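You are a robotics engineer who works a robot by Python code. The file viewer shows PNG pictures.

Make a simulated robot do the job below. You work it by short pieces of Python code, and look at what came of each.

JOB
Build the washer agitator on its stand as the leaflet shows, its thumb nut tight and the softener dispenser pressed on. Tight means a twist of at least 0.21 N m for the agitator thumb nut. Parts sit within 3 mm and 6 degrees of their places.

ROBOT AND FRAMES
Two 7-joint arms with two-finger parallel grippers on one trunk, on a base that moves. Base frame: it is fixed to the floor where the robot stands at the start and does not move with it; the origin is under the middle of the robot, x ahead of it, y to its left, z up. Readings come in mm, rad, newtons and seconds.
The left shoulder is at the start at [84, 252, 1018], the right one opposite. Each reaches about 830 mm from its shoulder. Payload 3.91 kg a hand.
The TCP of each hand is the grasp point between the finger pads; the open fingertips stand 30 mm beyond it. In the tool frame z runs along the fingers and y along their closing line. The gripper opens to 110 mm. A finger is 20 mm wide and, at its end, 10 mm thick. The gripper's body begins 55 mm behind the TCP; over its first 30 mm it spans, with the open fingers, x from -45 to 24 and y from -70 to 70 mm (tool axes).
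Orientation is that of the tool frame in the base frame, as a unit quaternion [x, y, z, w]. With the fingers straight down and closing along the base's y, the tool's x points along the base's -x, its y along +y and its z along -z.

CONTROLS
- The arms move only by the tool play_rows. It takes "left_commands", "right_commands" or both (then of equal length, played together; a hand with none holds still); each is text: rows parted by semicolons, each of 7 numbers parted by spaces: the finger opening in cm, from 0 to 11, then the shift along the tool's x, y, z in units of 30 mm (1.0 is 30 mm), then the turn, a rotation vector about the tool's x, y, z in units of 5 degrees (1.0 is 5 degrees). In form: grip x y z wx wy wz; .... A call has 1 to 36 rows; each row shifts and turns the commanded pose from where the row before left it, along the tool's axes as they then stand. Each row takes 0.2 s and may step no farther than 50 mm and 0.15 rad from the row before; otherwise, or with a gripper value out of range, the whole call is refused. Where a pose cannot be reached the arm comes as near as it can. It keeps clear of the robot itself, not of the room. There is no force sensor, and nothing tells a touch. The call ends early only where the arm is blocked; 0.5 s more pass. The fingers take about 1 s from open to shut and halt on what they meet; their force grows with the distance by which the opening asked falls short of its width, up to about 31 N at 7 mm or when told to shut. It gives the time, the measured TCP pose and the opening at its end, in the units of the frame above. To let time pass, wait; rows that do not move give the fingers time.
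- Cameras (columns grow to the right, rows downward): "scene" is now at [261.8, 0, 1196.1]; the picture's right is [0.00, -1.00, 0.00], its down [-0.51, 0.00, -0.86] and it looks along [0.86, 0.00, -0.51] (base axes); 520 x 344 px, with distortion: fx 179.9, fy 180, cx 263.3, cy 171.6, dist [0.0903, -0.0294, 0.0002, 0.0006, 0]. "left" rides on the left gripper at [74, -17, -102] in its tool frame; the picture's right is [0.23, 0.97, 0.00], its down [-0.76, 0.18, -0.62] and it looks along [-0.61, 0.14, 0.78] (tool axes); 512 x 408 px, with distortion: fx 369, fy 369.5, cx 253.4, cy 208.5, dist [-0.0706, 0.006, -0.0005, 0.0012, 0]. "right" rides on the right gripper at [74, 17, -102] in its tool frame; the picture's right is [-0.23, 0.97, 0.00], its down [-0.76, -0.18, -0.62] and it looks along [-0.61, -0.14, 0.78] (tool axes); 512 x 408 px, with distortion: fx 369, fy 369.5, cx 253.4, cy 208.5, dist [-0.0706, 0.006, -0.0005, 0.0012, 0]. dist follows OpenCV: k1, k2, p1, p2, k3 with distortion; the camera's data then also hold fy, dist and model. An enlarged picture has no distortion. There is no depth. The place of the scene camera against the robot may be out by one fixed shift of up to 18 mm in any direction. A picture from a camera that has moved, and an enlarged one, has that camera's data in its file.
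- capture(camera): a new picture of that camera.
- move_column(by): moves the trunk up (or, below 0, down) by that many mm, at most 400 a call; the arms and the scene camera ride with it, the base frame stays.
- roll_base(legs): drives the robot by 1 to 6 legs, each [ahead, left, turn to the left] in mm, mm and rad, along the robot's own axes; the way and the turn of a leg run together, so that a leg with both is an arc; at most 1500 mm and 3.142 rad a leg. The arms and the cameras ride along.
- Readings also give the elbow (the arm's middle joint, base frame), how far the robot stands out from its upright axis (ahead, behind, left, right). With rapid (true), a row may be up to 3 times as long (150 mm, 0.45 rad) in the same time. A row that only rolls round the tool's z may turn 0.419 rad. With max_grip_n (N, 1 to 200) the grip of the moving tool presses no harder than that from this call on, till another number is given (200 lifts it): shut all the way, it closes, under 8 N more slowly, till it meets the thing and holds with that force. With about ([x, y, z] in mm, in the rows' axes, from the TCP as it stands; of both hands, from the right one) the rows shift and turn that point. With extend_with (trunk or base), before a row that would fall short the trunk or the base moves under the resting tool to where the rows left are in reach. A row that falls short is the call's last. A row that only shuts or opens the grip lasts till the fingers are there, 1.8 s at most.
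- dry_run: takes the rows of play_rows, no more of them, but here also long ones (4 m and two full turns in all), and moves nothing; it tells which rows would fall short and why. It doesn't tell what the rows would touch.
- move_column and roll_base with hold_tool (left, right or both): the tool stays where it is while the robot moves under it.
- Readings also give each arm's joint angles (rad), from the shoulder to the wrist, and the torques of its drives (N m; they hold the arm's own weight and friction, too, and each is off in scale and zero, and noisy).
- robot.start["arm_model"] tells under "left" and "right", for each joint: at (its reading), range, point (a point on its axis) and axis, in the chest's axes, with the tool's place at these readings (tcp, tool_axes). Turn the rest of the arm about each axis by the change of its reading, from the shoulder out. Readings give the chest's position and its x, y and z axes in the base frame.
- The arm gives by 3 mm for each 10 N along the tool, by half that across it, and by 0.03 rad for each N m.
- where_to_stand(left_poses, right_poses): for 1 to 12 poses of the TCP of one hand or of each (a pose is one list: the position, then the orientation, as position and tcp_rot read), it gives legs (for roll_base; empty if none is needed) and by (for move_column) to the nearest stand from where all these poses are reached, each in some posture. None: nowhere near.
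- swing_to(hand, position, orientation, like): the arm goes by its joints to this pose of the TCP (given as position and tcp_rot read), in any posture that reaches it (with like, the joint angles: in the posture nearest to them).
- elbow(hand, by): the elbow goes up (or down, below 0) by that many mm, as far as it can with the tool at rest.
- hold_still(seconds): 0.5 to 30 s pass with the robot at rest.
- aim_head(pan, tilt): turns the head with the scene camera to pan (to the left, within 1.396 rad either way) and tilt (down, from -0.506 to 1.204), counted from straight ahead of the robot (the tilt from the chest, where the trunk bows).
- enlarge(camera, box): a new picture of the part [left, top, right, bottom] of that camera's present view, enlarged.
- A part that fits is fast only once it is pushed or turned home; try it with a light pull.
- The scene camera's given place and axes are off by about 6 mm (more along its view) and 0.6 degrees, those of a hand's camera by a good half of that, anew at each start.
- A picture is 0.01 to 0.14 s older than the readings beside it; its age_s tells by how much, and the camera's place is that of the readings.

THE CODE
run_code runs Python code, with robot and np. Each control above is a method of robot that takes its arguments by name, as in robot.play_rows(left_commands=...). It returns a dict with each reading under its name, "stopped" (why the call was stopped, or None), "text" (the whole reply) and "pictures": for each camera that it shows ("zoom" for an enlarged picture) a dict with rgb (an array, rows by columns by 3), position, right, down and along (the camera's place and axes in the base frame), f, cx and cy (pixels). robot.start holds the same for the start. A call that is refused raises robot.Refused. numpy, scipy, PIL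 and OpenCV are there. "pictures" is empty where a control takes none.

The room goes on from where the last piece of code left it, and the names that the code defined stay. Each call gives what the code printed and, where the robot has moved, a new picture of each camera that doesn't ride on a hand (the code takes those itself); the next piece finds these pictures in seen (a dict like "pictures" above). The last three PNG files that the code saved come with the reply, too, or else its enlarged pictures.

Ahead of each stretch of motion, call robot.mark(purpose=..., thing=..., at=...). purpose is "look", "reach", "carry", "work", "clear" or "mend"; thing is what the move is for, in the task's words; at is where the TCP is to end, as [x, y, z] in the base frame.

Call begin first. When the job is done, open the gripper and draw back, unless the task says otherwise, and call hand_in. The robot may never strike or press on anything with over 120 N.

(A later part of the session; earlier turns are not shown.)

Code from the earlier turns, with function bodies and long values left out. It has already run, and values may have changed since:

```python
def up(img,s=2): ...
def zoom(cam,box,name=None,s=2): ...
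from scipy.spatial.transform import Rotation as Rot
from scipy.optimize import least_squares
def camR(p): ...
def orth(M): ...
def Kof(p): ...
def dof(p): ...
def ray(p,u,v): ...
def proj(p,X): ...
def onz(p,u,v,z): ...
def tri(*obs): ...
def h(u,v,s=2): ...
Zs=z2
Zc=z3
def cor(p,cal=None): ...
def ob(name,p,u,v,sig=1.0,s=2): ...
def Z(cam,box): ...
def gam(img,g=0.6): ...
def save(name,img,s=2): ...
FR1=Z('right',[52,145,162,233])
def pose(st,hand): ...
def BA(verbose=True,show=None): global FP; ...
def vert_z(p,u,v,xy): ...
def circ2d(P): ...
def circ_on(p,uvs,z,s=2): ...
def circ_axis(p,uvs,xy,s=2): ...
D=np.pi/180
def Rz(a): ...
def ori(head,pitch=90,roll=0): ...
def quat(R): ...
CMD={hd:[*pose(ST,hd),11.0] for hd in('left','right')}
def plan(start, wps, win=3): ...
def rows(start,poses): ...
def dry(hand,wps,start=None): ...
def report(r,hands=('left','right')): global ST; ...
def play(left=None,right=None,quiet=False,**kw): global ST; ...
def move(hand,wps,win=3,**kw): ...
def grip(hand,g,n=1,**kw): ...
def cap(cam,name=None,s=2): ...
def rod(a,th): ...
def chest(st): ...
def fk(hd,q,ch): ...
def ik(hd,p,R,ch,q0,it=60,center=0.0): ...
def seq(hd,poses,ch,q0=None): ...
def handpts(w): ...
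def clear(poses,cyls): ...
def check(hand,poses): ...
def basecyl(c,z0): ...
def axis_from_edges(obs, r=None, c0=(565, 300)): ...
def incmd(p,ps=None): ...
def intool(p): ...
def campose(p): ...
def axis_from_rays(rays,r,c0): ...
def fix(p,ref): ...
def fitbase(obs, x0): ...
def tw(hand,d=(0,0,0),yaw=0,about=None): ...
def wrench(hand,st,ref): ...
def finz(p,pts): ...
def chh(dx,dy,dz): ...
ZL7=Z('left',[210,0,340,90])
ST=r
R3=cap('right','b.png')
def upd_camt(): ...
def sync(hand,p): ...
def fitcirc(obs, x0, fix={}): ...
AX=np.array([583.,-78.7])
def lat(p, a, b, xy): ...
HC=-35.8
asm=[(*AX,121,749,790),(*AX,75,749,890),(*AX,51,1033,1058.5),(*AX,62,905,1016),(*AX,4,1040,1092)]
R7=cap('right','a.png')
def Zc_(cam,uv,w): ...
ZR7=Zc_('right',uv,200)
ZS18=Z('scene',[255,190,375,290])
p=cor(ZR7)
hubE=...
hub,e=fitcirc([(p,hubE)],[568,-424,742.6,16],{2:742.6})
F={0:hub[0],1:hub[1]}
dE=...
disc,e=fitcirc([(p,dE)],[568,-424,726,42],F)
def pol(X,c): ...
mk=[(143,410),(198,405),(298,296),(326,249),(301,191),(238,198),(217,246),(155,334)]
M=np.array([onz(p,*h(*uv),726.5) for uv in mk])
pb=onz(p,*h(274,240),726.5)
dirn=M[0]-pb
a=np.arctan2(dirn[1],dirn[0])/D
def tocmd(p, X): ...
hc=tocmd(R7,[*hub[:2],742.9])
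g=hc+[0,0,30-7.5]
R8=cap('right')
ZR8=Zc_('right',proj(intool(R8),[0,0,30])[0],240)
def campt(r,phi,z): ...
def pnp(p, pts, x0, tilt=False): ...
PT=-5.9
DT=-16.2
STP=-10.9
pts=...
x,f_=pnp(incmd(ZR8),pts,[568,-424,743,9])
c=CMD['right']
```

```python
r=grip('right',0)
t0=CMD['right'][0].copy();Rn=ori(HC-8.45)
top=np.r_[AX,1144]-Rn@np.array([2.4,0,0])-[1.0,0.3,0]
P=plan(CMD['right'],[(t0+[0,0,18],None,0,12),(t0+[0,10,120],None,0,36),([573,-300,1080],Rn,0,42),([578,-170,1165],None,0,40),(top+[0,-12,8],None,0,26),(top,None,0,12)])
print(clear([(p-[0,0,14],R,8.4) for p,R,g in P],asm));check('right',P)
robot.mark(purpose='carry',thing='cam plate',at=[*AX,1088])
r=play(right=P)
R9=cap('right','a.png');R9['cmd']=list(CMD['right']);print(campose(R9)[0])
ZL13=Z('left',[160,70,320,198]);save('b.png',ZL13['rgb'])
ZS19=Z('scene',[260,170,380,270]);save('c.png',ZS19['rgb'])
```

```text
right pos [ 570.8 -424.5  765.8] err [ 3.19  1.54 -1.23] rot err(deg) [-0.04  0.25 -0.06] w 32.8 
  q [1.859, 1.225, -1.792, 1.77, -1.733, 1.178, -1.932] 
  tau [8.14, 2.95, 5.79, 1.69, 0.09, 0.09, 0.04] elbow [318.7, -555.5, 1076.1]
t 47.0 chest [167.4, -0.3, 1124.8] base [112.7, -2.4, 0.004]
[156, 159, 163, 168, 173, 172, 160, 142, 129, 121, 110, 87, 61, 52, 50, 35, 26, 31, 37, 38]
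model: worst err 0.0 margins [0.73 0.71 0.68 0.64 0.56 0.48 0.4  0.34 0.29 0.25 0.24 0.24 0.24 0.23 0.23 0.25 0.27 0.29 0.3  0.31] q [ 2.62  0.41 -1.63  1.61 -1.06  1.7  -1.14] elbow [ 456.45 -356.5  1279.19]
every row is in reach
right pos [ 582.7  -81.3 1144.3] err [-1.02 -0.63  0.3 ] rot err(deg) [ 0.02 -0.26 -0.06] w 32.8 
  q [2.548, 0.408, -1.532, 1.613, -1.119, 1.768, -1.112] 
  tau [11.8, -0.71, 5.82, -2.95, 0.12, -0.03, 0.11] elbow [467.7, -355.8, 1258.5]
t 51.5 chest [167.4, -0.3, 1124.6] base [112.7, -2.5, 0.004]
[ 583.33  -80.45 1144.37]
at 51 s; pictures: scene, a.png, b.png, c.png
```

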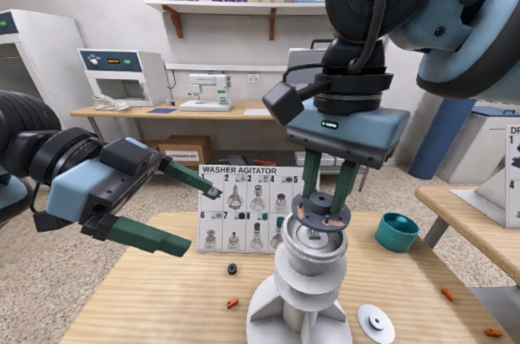

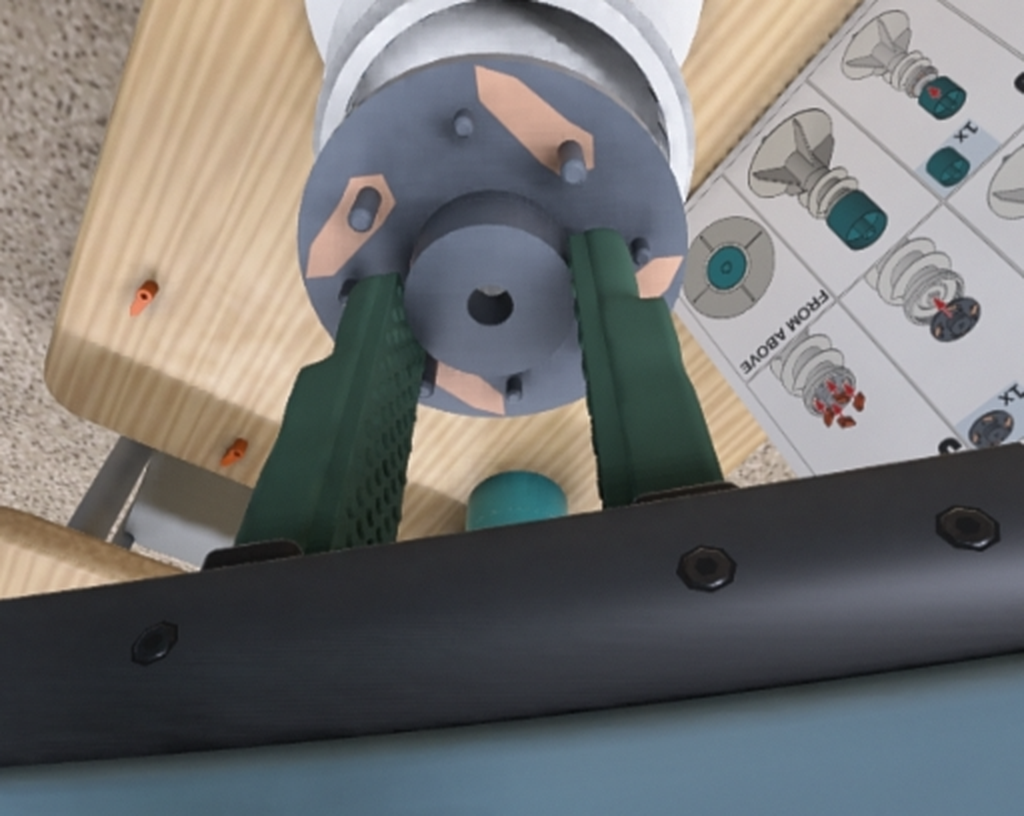

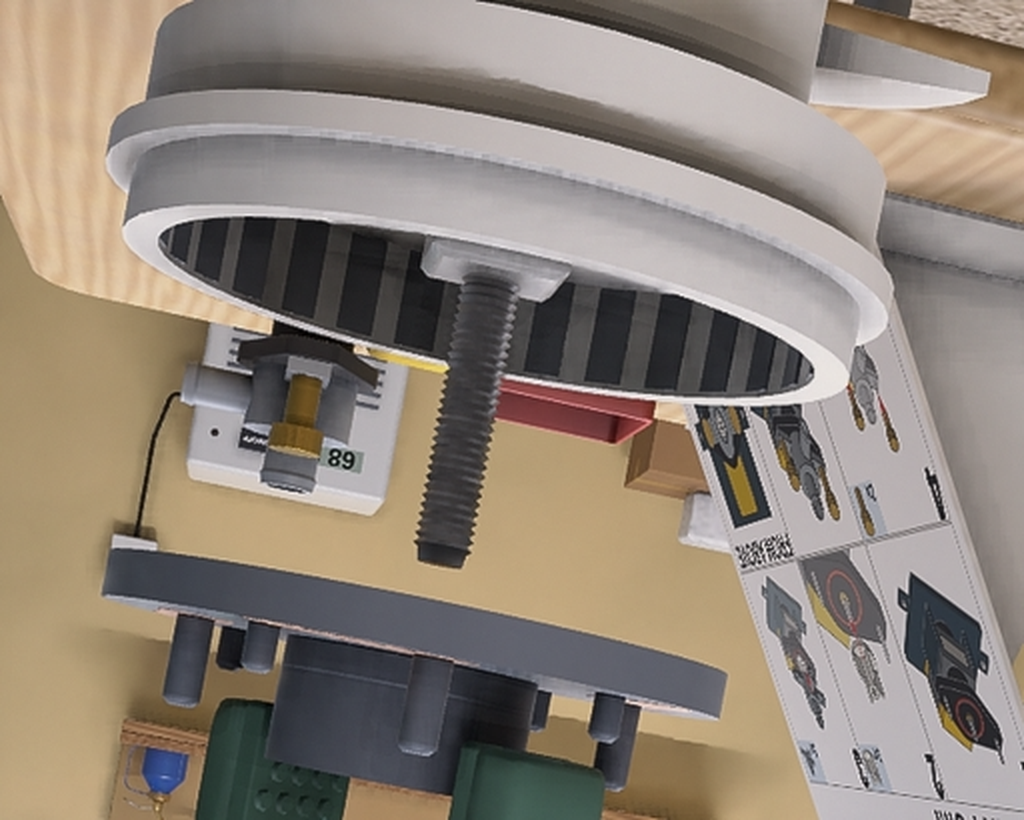

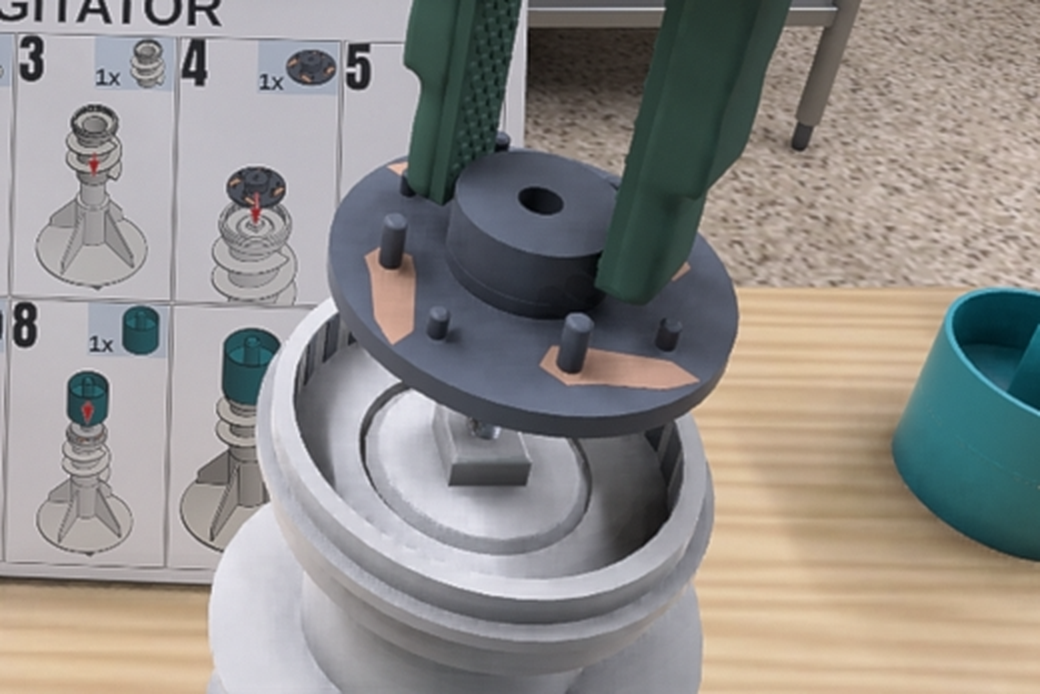

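```python
def midplane(p,a,b):
    az=[]
    for uv in(a,b):
        o,d=ray(cor(p),*h(*uv));az.append(np.arctan2(d[1],d[0]))
    m=np.mean(az);return o,np.array([-np.sin(m),np.cos(m),0])
def onplane(p,uv,pl):
    o,d=ray(cor(p),*h(*uv));return o+d*((pl[0]-o)@pl[1])/(d@pl[1])
stud=tri((cor(ZL13),*h(440,565)),(cor(ZS18),*h(541,173)));print('stud',stud)
print('stud',onplane(ZS18,(541,173),midplane(ZL13,(417,558),(462,567))))
ch_=onplane(ZS19,(541,200),midplane(ZL13,(105,595),(720,718)));print('cam',ch_,onplane(ZS19,(541,200),midplane(ZL13,(283,650),(535,690))))
print('cam bottom z',vert_z(cor(ZL13),*h(418,610),ch_[:2]))
print('key',[onz(cor(ZS18),*h(*uv),1045.1) for uv in((482,351),(563,350))],[onz(cor(ZS19),*h(*uv),1045.1) for uv in((448,485),(528,484))])
pts=[(np.zeros(3),(541,200)),(campt(28.7,90,PT),(394,219)),(campt(28.7,180,PT),(578,320)),(campt(30.8,131,STP),(438,313)),(campt(40.25,125.6,DT),(392,343)),(campt(40.25,215.6,DT),(699,380))]
print(pnp(cor(ZS19),pts,[583,-78,1121,1]))
ZR9=Zc_('right',(246,115),230);save('a.png',ZR9['rgb'])
```

```text
stud (array([ 582.98,  -78.08, 1092.29]), [0.41, 0.41])
stud [ 583.16  -78.27 1091.55]
cam [ 582.68  -80.52 1121.85] [ 582.08  -80.28 1122.33]
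cam bottom z (np.float64(1098.8233241140229), np.float64(0.941013770445404))
key [array([ 574.69,  -69.93, 1045.1 ]), array([ 575.21,  -88.51, 1045.1 ])] [array([ 574.76,  -69.94, 1045.1 ]), array([ 575.28,  -88.46, 1045.1 ])]
(array([ 579.7 ,  -79.06, 1124.36,    0.63]), array([-0.6, -0.3,  0.4,  1.4,  0. ,  1.2,  0.6, -1.5, -1. , -0.4,  0.5, -0.4]))
at 51 s; pictures: a.png
```

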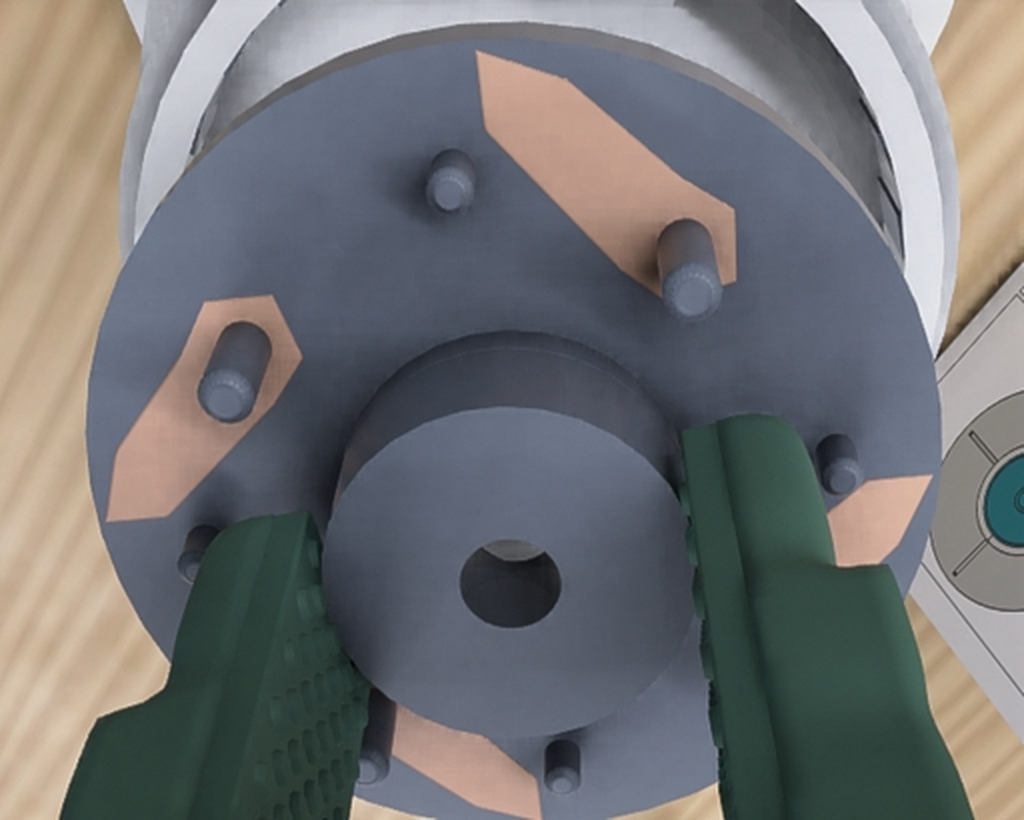

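```python
p1,Q1=tw('right',(.7,2.2,-10),.5,AX)
r=move('right',[(p1,Q1,0,5)],win=2);ref=ST
R9=cap('right');print(campose(R9)[0])
ZL13=Z('left',[160,70,320,198]);save('b.png',ZL13['rgb'])
ZS19=Z('scene',[260,170,380,270]);save('c.png',ZS19['rgb'])
```

```text
right pos [ 584.4  -79.4 1134.1] err [-0.04 -0.93  0.1 ] rot err(deg) [ 0.06 -0.15  0.06] w 32.8 
  q [2.529, 0.408, -1.538, 1.63, -1.136, 1.751, -1.114] 
  tau [11.95, -0.87, 6.06, -2.85, 0.06, 0.0, 0.09] elbow [467.5, -356.7, 1255.0]
t 52.5 chest [167.5, -0.3, 1124.6] base [112.7, -2.4, 0.004]
[ 585.3   -78.37 1134.32]
at 53 s; pictures: scene, b.png, c.png
```

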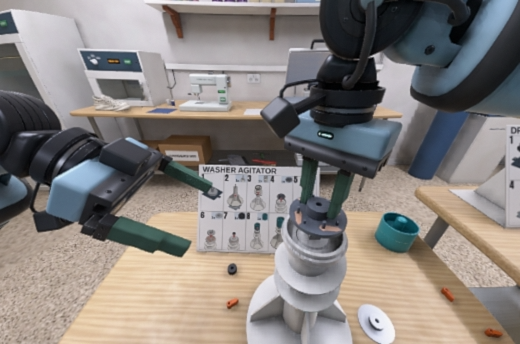

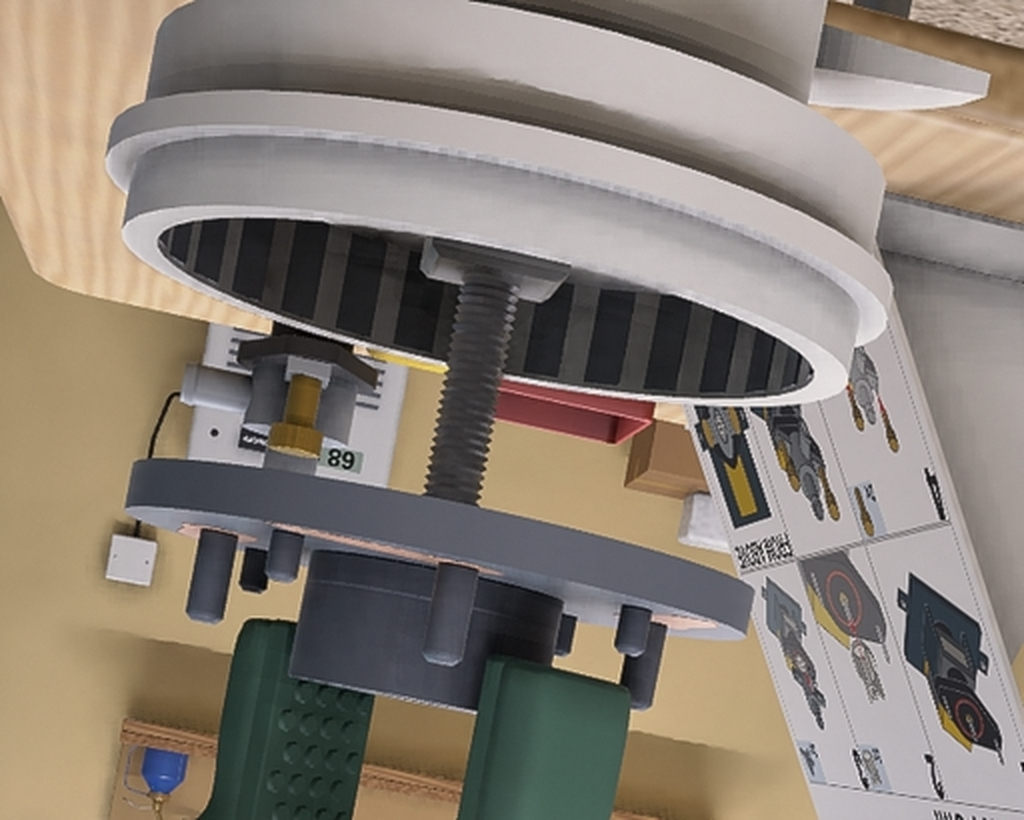

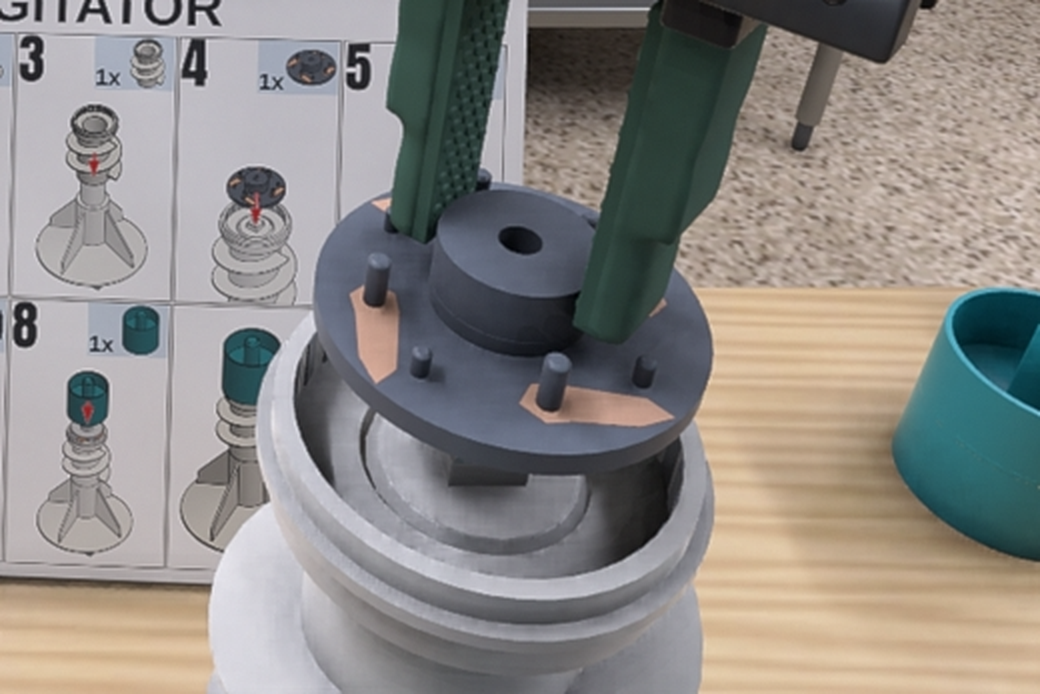

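```python
STUD=np.array([583.1,-78.2])
a=onplane(ZS19,(520,240),midplane(ZL13,(125,509),(745,636)));b=onplane(ZS19,(520,240),midplane(ZL13,(305,560),(561,605)));print(a,b)
d=STUD-(a+b)[:2]/2;print(d)
r=move('right',[(tw('right',(*d,-3))[0],None,0,4),(tw('right',(*d,-13))[0],None,0,5)],win=2);print(wrench('right',ST,ref))
R9=cap('right');print(campose(R9)[0])
ZL13=Z('left',[160,70,320,198]);save('b.png',ZL13['rgb'])
```

```text
[ 583.37  -78.16 1110.7 ] [ 582.9   -77.98 1111.09]
[-0.04 -0.13]
right pos [ 584.9  -80.6 1121.2] err [ 0.5 -2.   0.2] rot err(deg) [ 0.06 -0.15  0.06] w 32.8 
  q [2.508, 0.417, -1.546, 1.656, -1.155, 1.73, -1.105] 
  tau [12.39, 0.2, 6.09, -2.41, 0.08, 0.02, 0.06] elbow [470.9, -361.1, 1248.0]
t 53.6 chest [167.5, -0.3, 1124.6] base [112.7, -2.5, 0.004]
[ 2.63  3.19  0.79 -0.58  0.48 -0.03]
[ 586.19  -77.99 1119.35]
at 54 s; pictures: scene, b.png
```

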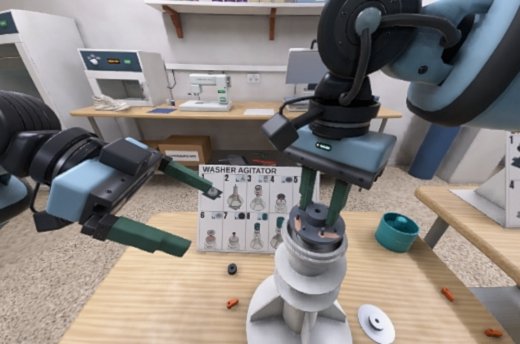

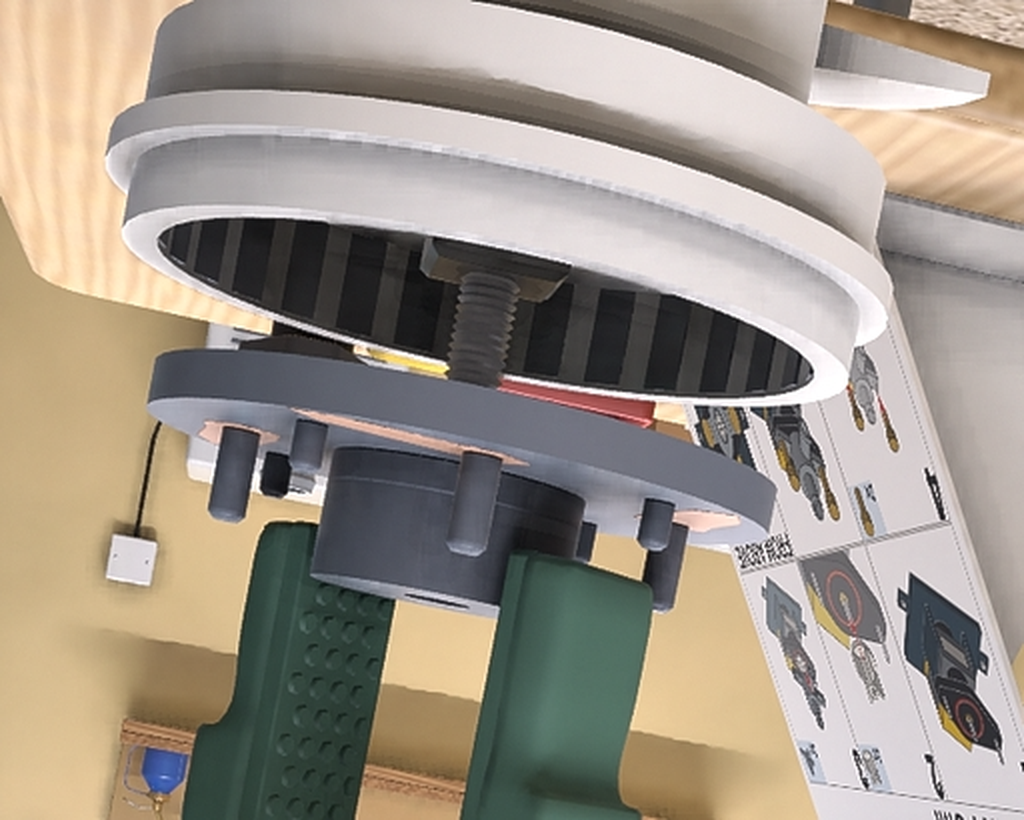

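```python
ref=ST
r=move('right',[(tw('right',(-.3,0,-18))[0],None,0,9),(tw('right',(-.3,0,-27))[0],None,0,5)],win=2);w=wrench('right',ST,ref);print(w)
if ST['right_position'][2]-CMD['right'][0][2]<2.5:
    r=move('right',[(tw('right',(0,0,-6))[0],None,0,3)],win=1);print(wrench('right',ST,ref))
R9=cap('right','a.png');print(campose(R9)[0])
ZL13=Z('left',[160,70,320,198]);save('b.png',ZL13['rgb'])
ZS19=Z('scene',[260,180,380,280]);save('c.png',ZS19['rgb'])
```

```text
right pos [ 584.7  -78.9 1093.5] err [ 0.6 -0.3 -0.5] rot err(deg) [ 0.21 -0.09  0.06] w 32.8 
  q [2.473, 0.431, -1.578, 1.703, -1.187, 1.677, -1.087] 
  tau [12.3, 0.53, 6.21, -2.42, 0.1, -0.05, 0.09] elbow [470.2, -365.6, 1240.4]
t 55.0 chest [167.4, 0.6, 1125.0] base [112.7, -2.4, 0.004]
[ 0.4   0.69  0.11 -0.21  0.07  0.03]
right pos [ 585.6  -79.5 1091.3] err [ 1.5 -0.9  3.3] rot err(deg) [ 0.13 -0.3   0.06] w 32.8 
  q [2.468, 0.433, -1.58, 1.709, -1.192, 1.674, -1.086] 
  tau [9.88, -1.18, 3.99, -1.86, 0.06, 0.04, -0.01] elbow [474.9, -366.2, 1237.4]
t 55.6 chest [167.3, 0.6, 1125.1] base [112.7, -2.5, 0.004]
[-1.65 -2.43  5.92  0.49 -0.28 -0.07]
[ 584.92  -76.76 1089.95]
at 56 s; pictures: scene, a.png, b.png, c.png
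```

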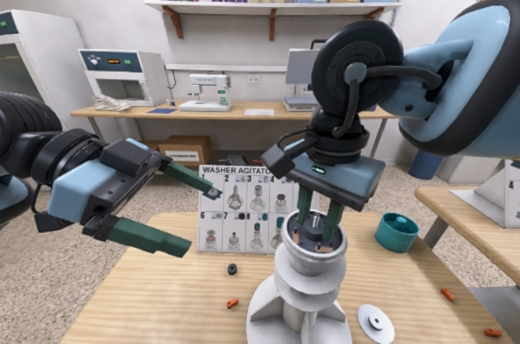

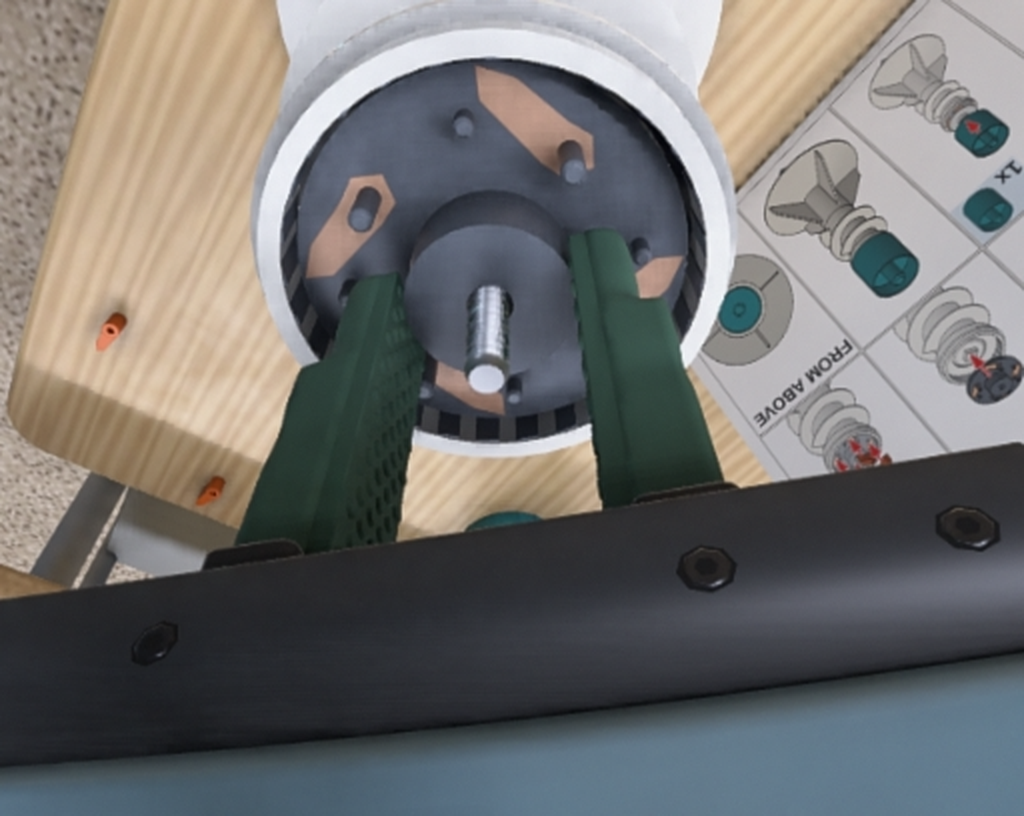

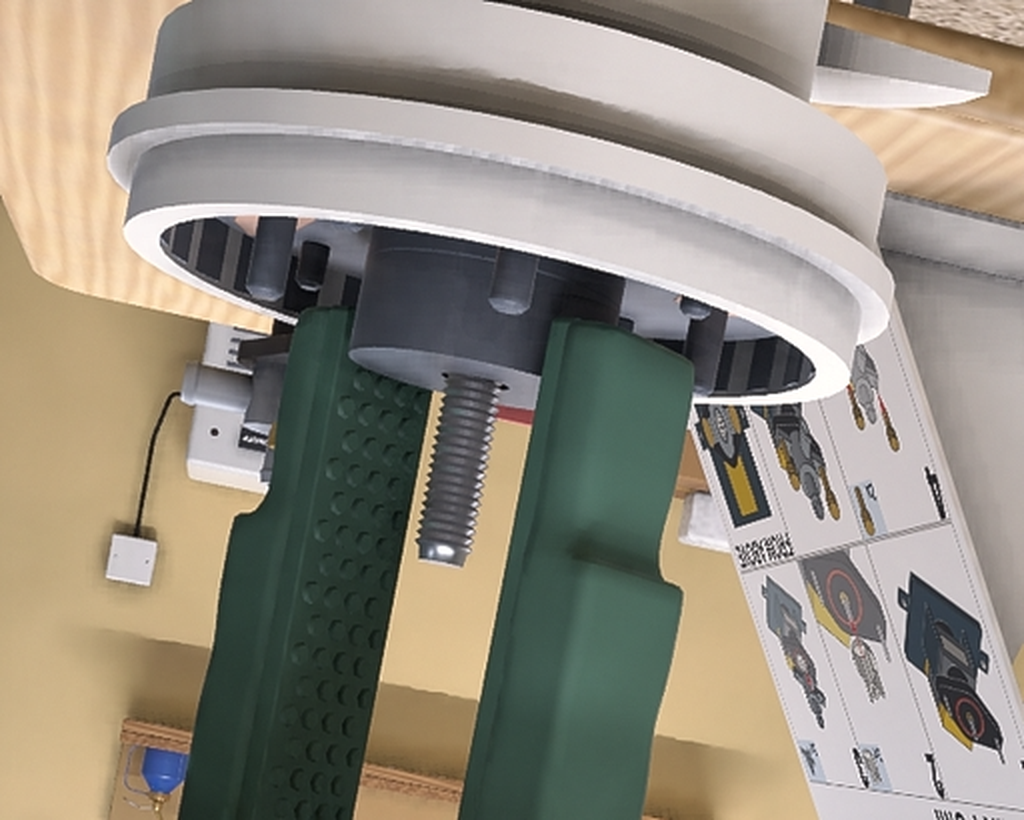

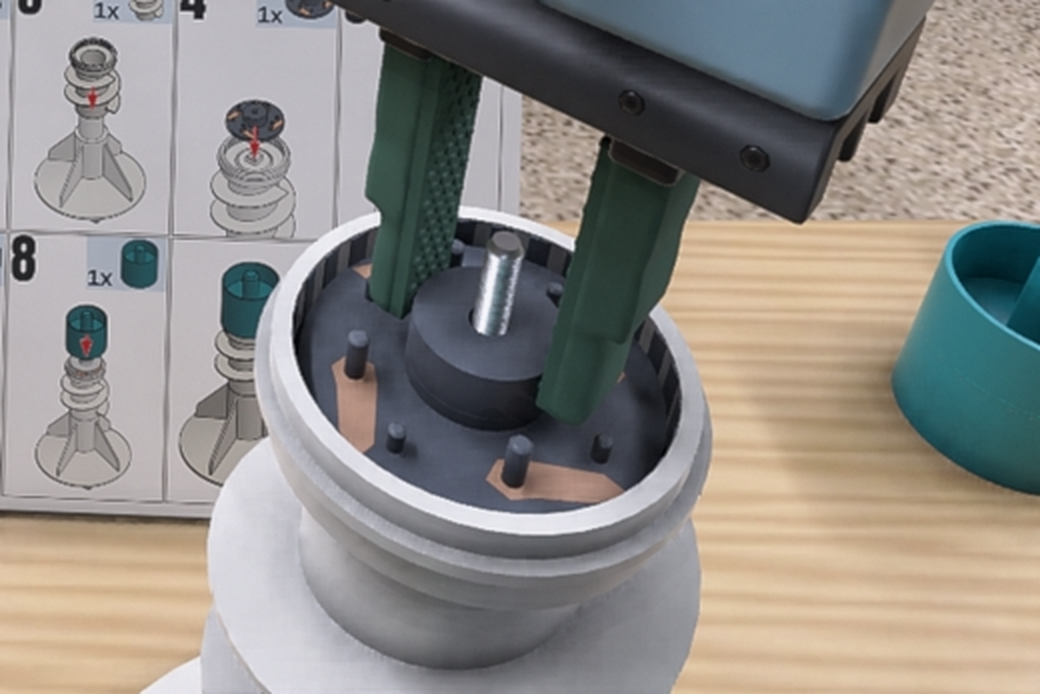

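```python
DZ=736.0
for n,p,a,b in(('dog1',R3,(888,172),(858,192)),('dog1',Zs,(179,303),(241,284)),('dog2',R3,(156,102),(125,104)),('dog2',ZL7,(145,214),(113,252)),('dog3',R3,(104,281),(73,284)),('dog3',ZL7,(539,529),(490,546)),('dog4',ZL7,(910,583),(825,556)),('dog4',Zc,(735,122),(789,172))):
    A=onz(cor(p),*h(*a),DZ);B=onz(cor(p),*h(*b),DZ);print(n,A,np.arctan2(*(B-A)[1::-1])/D,np.linalg.norm(B-A))
print('hub top',vert_z(cor(ZL13),*h(473,381),STUD),'pin',vert_z(cor(ZL13),*h(509,308),STUD+[-.6,28.7]),'rim',fitcirc([(cor(ZL13),[(122,232),(170,205),(300,207),(480,230),(650,270),(790,325),(848,375),(800,401),(700,402)])],[583,-78,1058,48],{3:48.}))
```

```text
dog1 [625.17  91.21 736.  ] -62.03956637063998 24.45782138232131
dog1 [627.53  92.97 736.  ] -68.61211186544614 25.391690790405196
dog2 [ 456.92 -416.58  736.  ] -101.194947617937 23.14305605855843
dog2 [ 458.22 -416.71  736.  ] -101.58238700891415 23.97321284734201
dog3 [ 576.09 -531.91  736.  ] -98.04550775954442 28.14837009916826
dog3 [ 581.04 -538.8   736.  ] -111.65162235104157 23.456329201171656
dog4 [ 677.06 -508.15  736.  ] 173.5420996355557 25.532692844748276
dog4 [ 678.25 -509.36  736.  ] -174.95640487954375 23.346697082141993
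hub top (np.float64(1068.358085150175), np.float64(0.11801294427489356)) pin (np.float64(1063.3731242536899), np.float64(0.2400173598208324)) rim (array([ 583.49,  -78.96, 1059.19,   48.  ]), 0.75)
at 56 s; pictures: none, as the robot has not moved
```

```python
def uv_(a): return np.array([np.cos(a*D),np.sin(a*D),0])
H=-101.4;hole=np.array([457.5,-416.6,0]);g=hole+17*uv_(H)
t,R,_=CMD['right'];t1=t+[0,0,3]
robot.mark(purpose='clear',thing='cam plate',at=(t1+[0,0,50]).tolist())
P0=[(t+[0,0,2],R,3.6),(t1,R,4.2),(t1,R,4.2)]
P1=plan(P0[-1],[(t1+[0,0,14],R,4.2,10),(t1+[0,-4,52],R,4.2,22),([555,-180,1150],ori(-56),3.5,36),([490,-360,1030],ori(-85),2.6,44),(g+[0,0,870],ori(H),2.2,44),(g+[0,-1.5,792],ori(H),2.2,24)])
print(len(P1),clear(P1,asm));check('right',P0+P1)
play(right=P0+P1[:1],quiet=True) if False else None
robot.mark(purpose='reach',thing='dog',at=(g+[0,0,760]).tolist())
r=play(right=P0+P1)
R10=cap('right');R10['cmd']=list(CMD['right']);print(campose(R10)[0])
ZR10=Zc_('right',proj(cor(R10),hole+10*uv_(H)+[0,0,730])[0],110);save('a.png',ZR10['rgb'])
ZS20=Z('scene',[275,195,355,262]);save('b.png',ZS20['rgb'])
ZL14=Z('left',[160,70,320,198]);save('c.png',ZL14['rgb'])
```

```text
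21 [5, 13, 17, 18, 23, 42, 61, 73, 99, 127, 128, 141, 156, 167, 182, 202, 210, 207, 193, 184, 181]
model: worst err 0.0 margins [0.36 0.37 0.38 0.38 0.37 0.34 0.31 0.29 0.27 0.25 0.25 0.25 0.25 0.24 0.24 0.27 0.24 0.23 0.24 0.26 0.29 0.31 0.33 0.34] q [ 1.83  1.57 -1.79  2.17 -1.84  1.2  -0.72] elbow [ 212.05 -584.15 1101.86]
every row is in reach
right pos [ 456.3 -434.4  791.5] err [ 2.16  0.36 -0.5 ] rot err(deg) [0.25 0.06 0.12] w 22.1 
  q [1.969, 1.562, -1.93, 2.161, -1.838, 1.192, -0.726] 
  tau [4.06, 1.43, 5.53, 2.91, 0.07, 0.04, 0.06] elbow [215.5, -585.5, 1104.5]
t 60.7 chest [167.7, 0.6, 1124.8] base [112.7, -2.5, 0.004]
[ 457.02 -434.08  791.22]
at 61 s; pictures: scene, a.png, b.png, c.png
```

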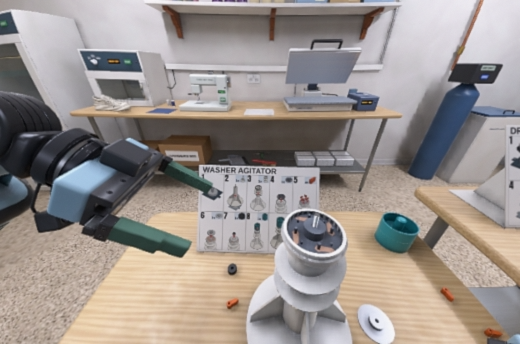

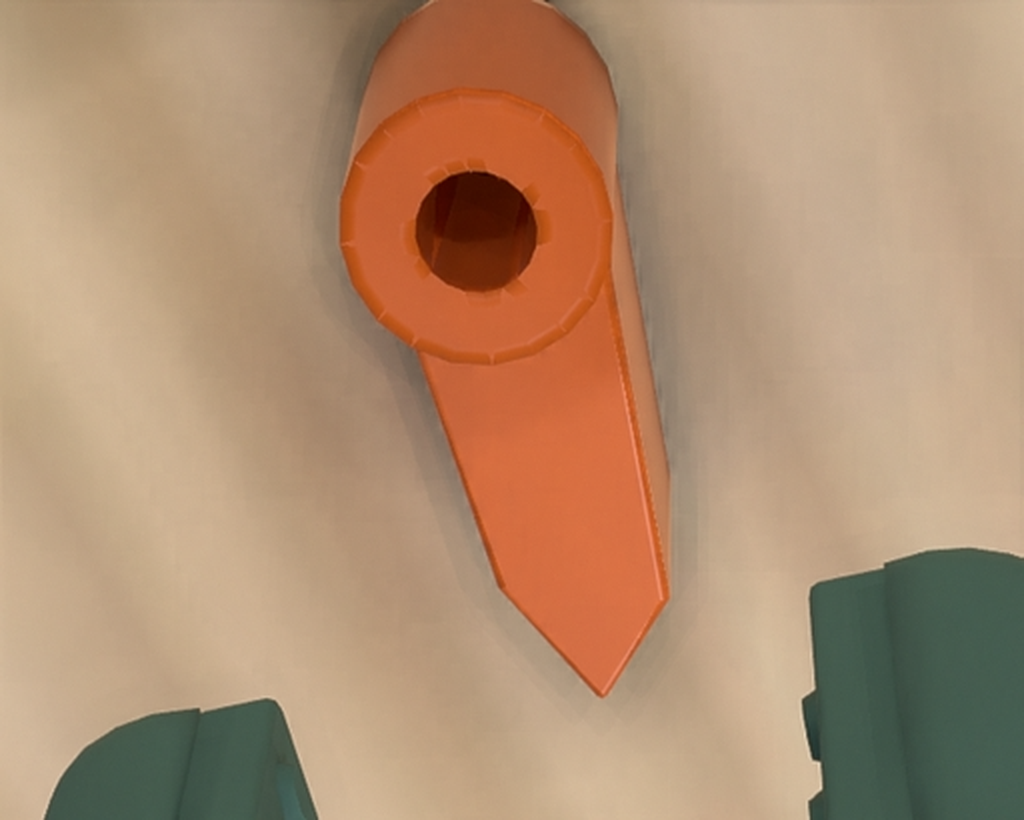

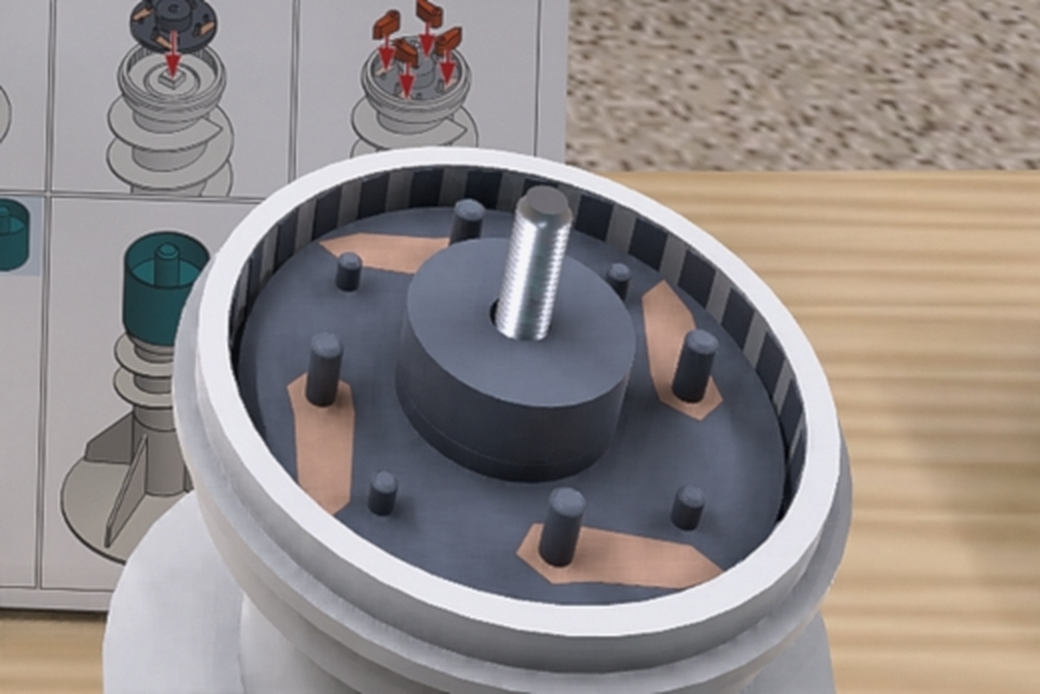

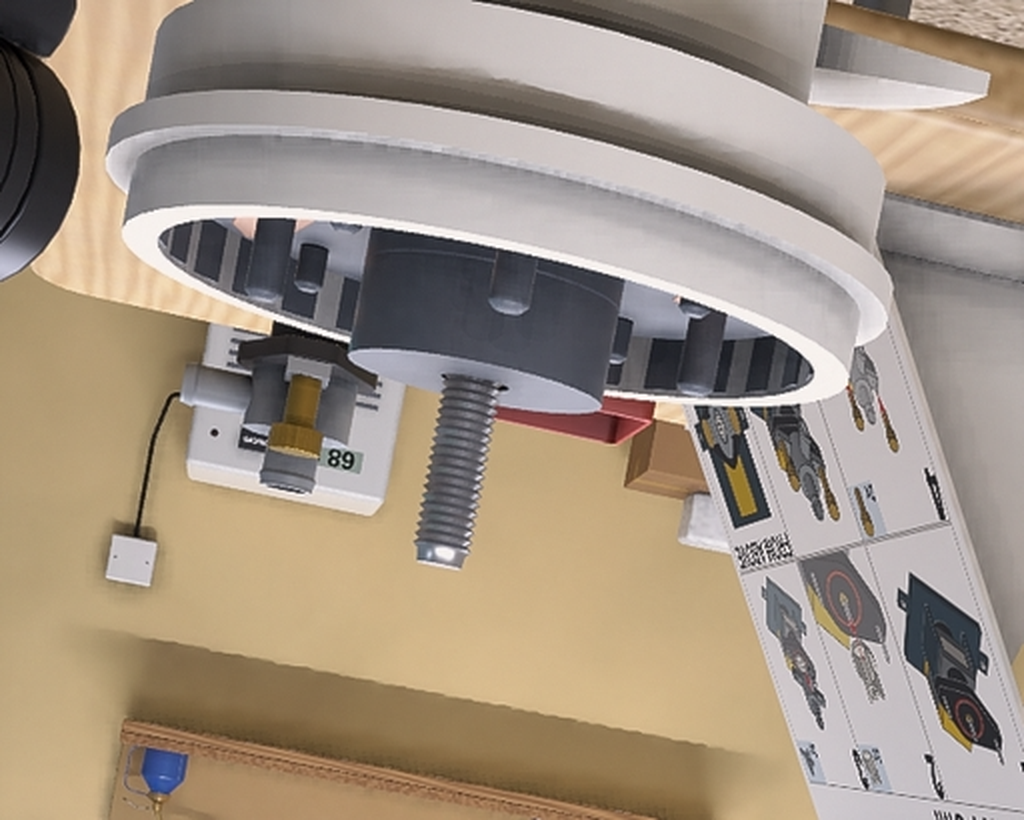

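```python
p=cor(ZR10)
print(tri((p,*h(477,231)),(cor(ZL7),*h(145,214)),(cor(FR1),*h(276,84,1.5))))
A=onz(p,*h(477,231),DZ);B=onz(p,*h(602,697),DZ);a=np.arctan2(*(B-A)[1::-1])/D;print(A,a)
out=np.array([onz(p,*h(*uv),DZ) for uv in((417,350),(501,588),(602,697),(668,600),(612,270))]);print((out-A)@Rz(a))
print('hole',fitcirc([(p,[(416,232),(477,171),(538,231),(477,292)])],[*A,2.7],{2:DZ}),'boss',fitcirc([(p,[(340,225),(380,125),(470,88),(560,118),(612,220),(570,330),(490,365),(385,322)])],[*A,6],{2:DZ}))
ZR10b=Zc_('right',proj(cor(R10),hole+10*uv_(H)+[0,0,730])[0]-[0,10],130);save('a.png',ZR10b['rgb'])
pts=[(campt(28.7,0,PT),(470,208)),(campt(28.7,90,PT),(326,341)),(campt(28.7,180,PT),(567,497)),(campt(28.7,270,PT),(702,337)),(campt(40.25,35.6,DT),(319,242)),(campt(40.25,305.6,DT),(665,280)),(campt(30.8,41,STP),(349,260)),(campt(30.8,131,STP),(384,479)),(campt(30.8,221,STP),(691,493)),(campt(30.8,311,STP),(620,270))]
print(pnp(cor(ZS20),pts,[583,-78,1068,1]))
for us,ul in(((470,208),(693,389)),((326,341),(509,308)),((567,497),(263,295))): print(tri((cor(ZS20),*h(*us)),(cor(ZL14),*h(*ul))))
```

```text
(array([ 458.3 , -416.33,  735.85]), [1.16, 0.31, 0.95])
[ 459.16 -415.37  736.  ] -101.06421780554847
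[[ 4.9  -4.3   0.  ]
 [17.72 -3.52  0.  ]
 [24.74 -0.    0.  ]
 [20.26  4.52  0.  ]
 [ 3.24  5.74  0.  ]]
hole (array([ 459.14, -415.42,  736.  ,    2.86]), 0.04) boss (array([ 459.21, -415.3 ,  736.  ,    6.46]), 0.73)
(array([ 580.95,  -77.21, 1071.25,    1.38]), array([-0.2,  0.9,  0.3,  1.8, -0. ,  2.2, -0.5,  2.3, -0.2, -1.5, -0.2, -1.5,  0.9, -1.6,  0.4, -1.2, -0.1, -0.9, -0.3, -0.8]))
(array([ 612.25,  -77.47, 1063.04]), [0.17, 0.17])
(array([ 582.89,  -49.04, 1063.21]), [0.05, 0.05])
(array([ 554.58,  -78.87, 1063.13]), [0.14, 0.14])
at 61 s; pictures: a.png
```

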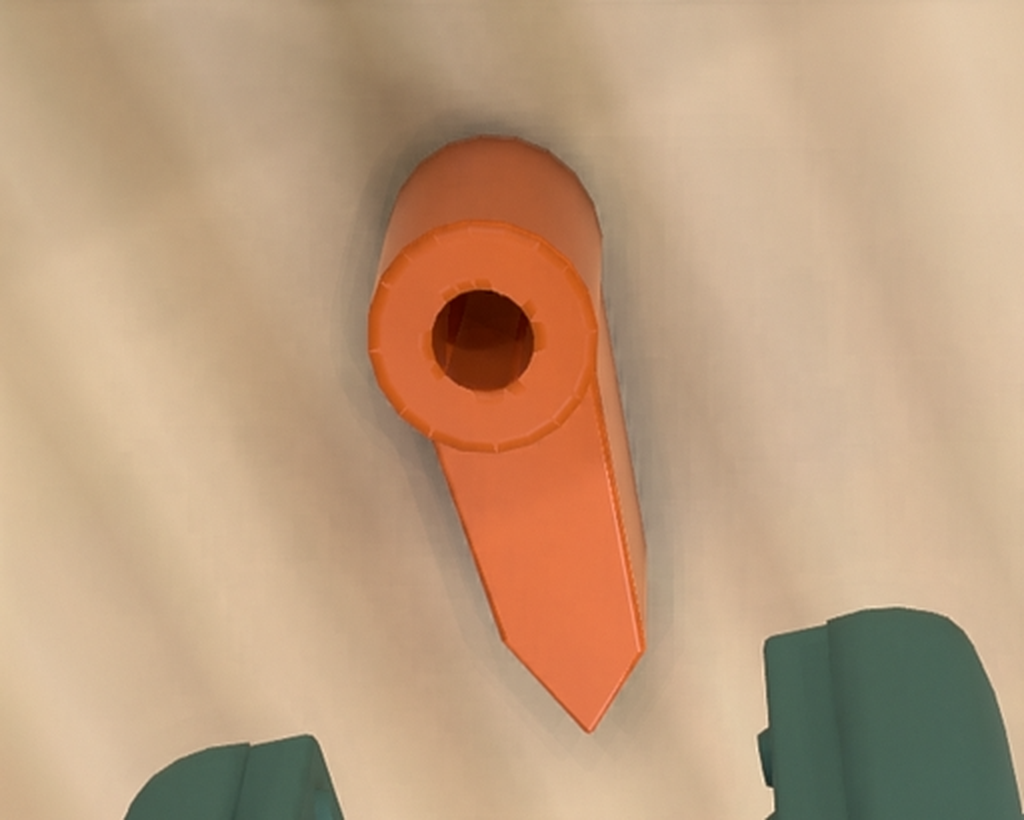

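```python
print('dog bottom',fitcirc([(cor(ZR10b),[(400,190),(430,155),(495,135),(550,153),(590,195)])],[*A[:2],720,6.46],{0:A[0],1:A[1],3:6.46}))
DOG=dict(hole=np.zeros(3),tip=np.array([24.6,0,0]),sl=np.array([20.15,4.5,0]),sr=np.array([17.62,-3.5,0]))
def dogpose(p,hole,tip,sl=None,sr=None,x0=None,z=None):
    pts=[(DOG[k],uv) for k,uv in(('hole',hole),('tip',tip),('sl',sl),('sr',sr)) if uv]
    def f(x):
        r=[proj(p,x[:3]+Rz(x[3])@m)[0]-h(*uv) for m,uv in pts]
        if z is not None:r.append([(x[2]-z[0])/z[1]])
        return np.concatenate(r)
    s=least_squares(f,x0);return s.x,np.round(s.fun,1)
def graspdog(p,A,a,depth=6.7,xc=18.3):
    return tocmd(p,A+Rz(a)@[xc,.6,30-depth])
g=graspdog(R10,A,a);print(g,CMD['right'][0])
Hn=a+Rot.from_matrix(CMD['right'][1]@campose(R10)[1].T).as_rotvec()[2]/D;print(Hn)
r=move('right',[(g+[0,0,12],ori(Hn),1.9,12),(g,None,1.8,6)],win=2)
R11=cap('right');R11['cmd']=list(CMD['right']);print(campose(R11)[0])
TB=[190,45,320,190]
def Zt(hand,w=150,X=(12,0,30)): return Zc_(hand,proj(intool(cap(hand)),X)[0],w)
ZR11=Zt('right');save('a.png',ZR11['rgb'])
```

```text
dog bottom (array([ 459.16, -415.37,  720.48,    6.46]), 0.2)
[ 453.32 -434.3   760.08] [ 454.14 -434.76  792.  ]
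-101.0540184798018
right pos [ 455.4 -434.   758.6] err [ 2.08  0.3  -1.48] rot err(deg) [ 0.09  0.07 -0.23] w 18.8 
  q [1.902, 1.515, -1.963, 2.119, -1.894, 1.103, -0.695] 
  tau [4.23, 2.09, 5.23, 2.71, 0.09, 0.0, 0.02] elbow [224.7, -583.4, 1099.4]
t 62.0 chest [167.7, 0.6, 1124.8] base [112.7, -2.5, 0.004]
[ 455.98 -433.49  759.03]
at 62 s; pictures: scene, a.png
```

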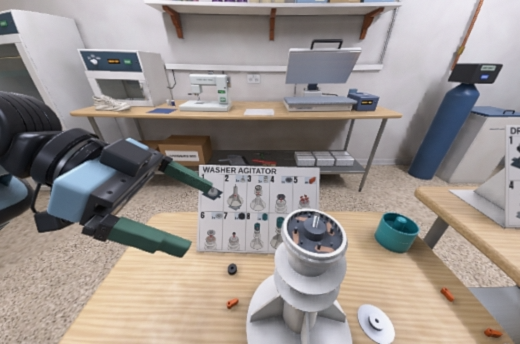

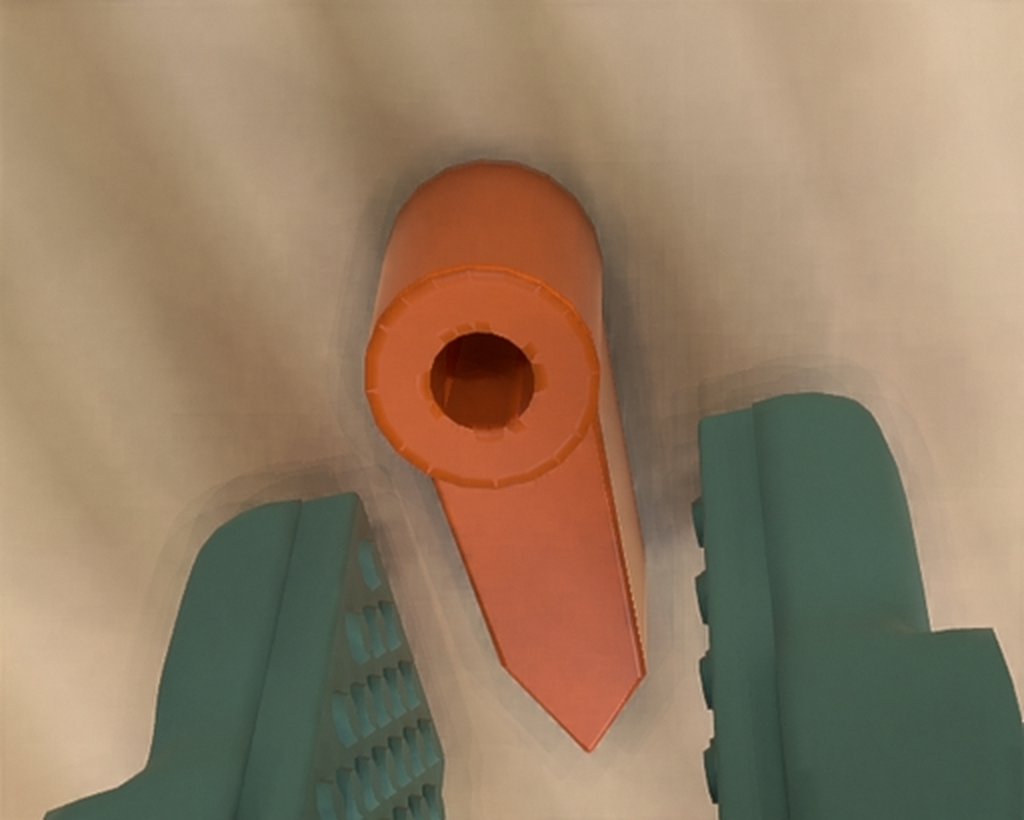

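```python
def lev(p): return incmd(p,(np.zeros(3),ori(0)))
print(dogpose(lev(ZR11),(483,381),(590,752),(645,675),(503,665),[-18,0,-23,0]))
print(fitcirc([(lev(ZR11),[(365,372),(398,298),(475,265),(555,292),(599,375),(570,455),(497,489),(410,458)])],[-18,0,-23,6.46],{3:6.46}))
r=grip('right',0,max_grip_n=20)
ZR12=Zt('right');save('a.png',ZR12['rgb'])
```

```text
(array([-17.55,  -0.25, -23.22,   0.45]), array([-0.1, -0.1, -0.4, -0.3,  0.2,  0.1,  0.3,  0.4]))
(array([-17.12,  -0.4 , -24.3 ,   6.46]), 0.73)
right pos [ 455.4 -434.   758.6] err [ 2.08  0.3  -1.48] rot err(deg) [0.09 0.07 0.25] w 8.3 
  q [1.901, 1.515, -1.963, 2.119, -1.894, 1.103, -0.702] 
  tau [4.01, 2.18, 4.88, 2.9, 0.14, 0.0, 0.03] elbow [224.7, -583.4, 1099.4]
t 63.0 chest [167.6, 0.6, 1124.8] base [112.7, -2.5, 0.004]
at 63 s; pictures: scene, a.png
```

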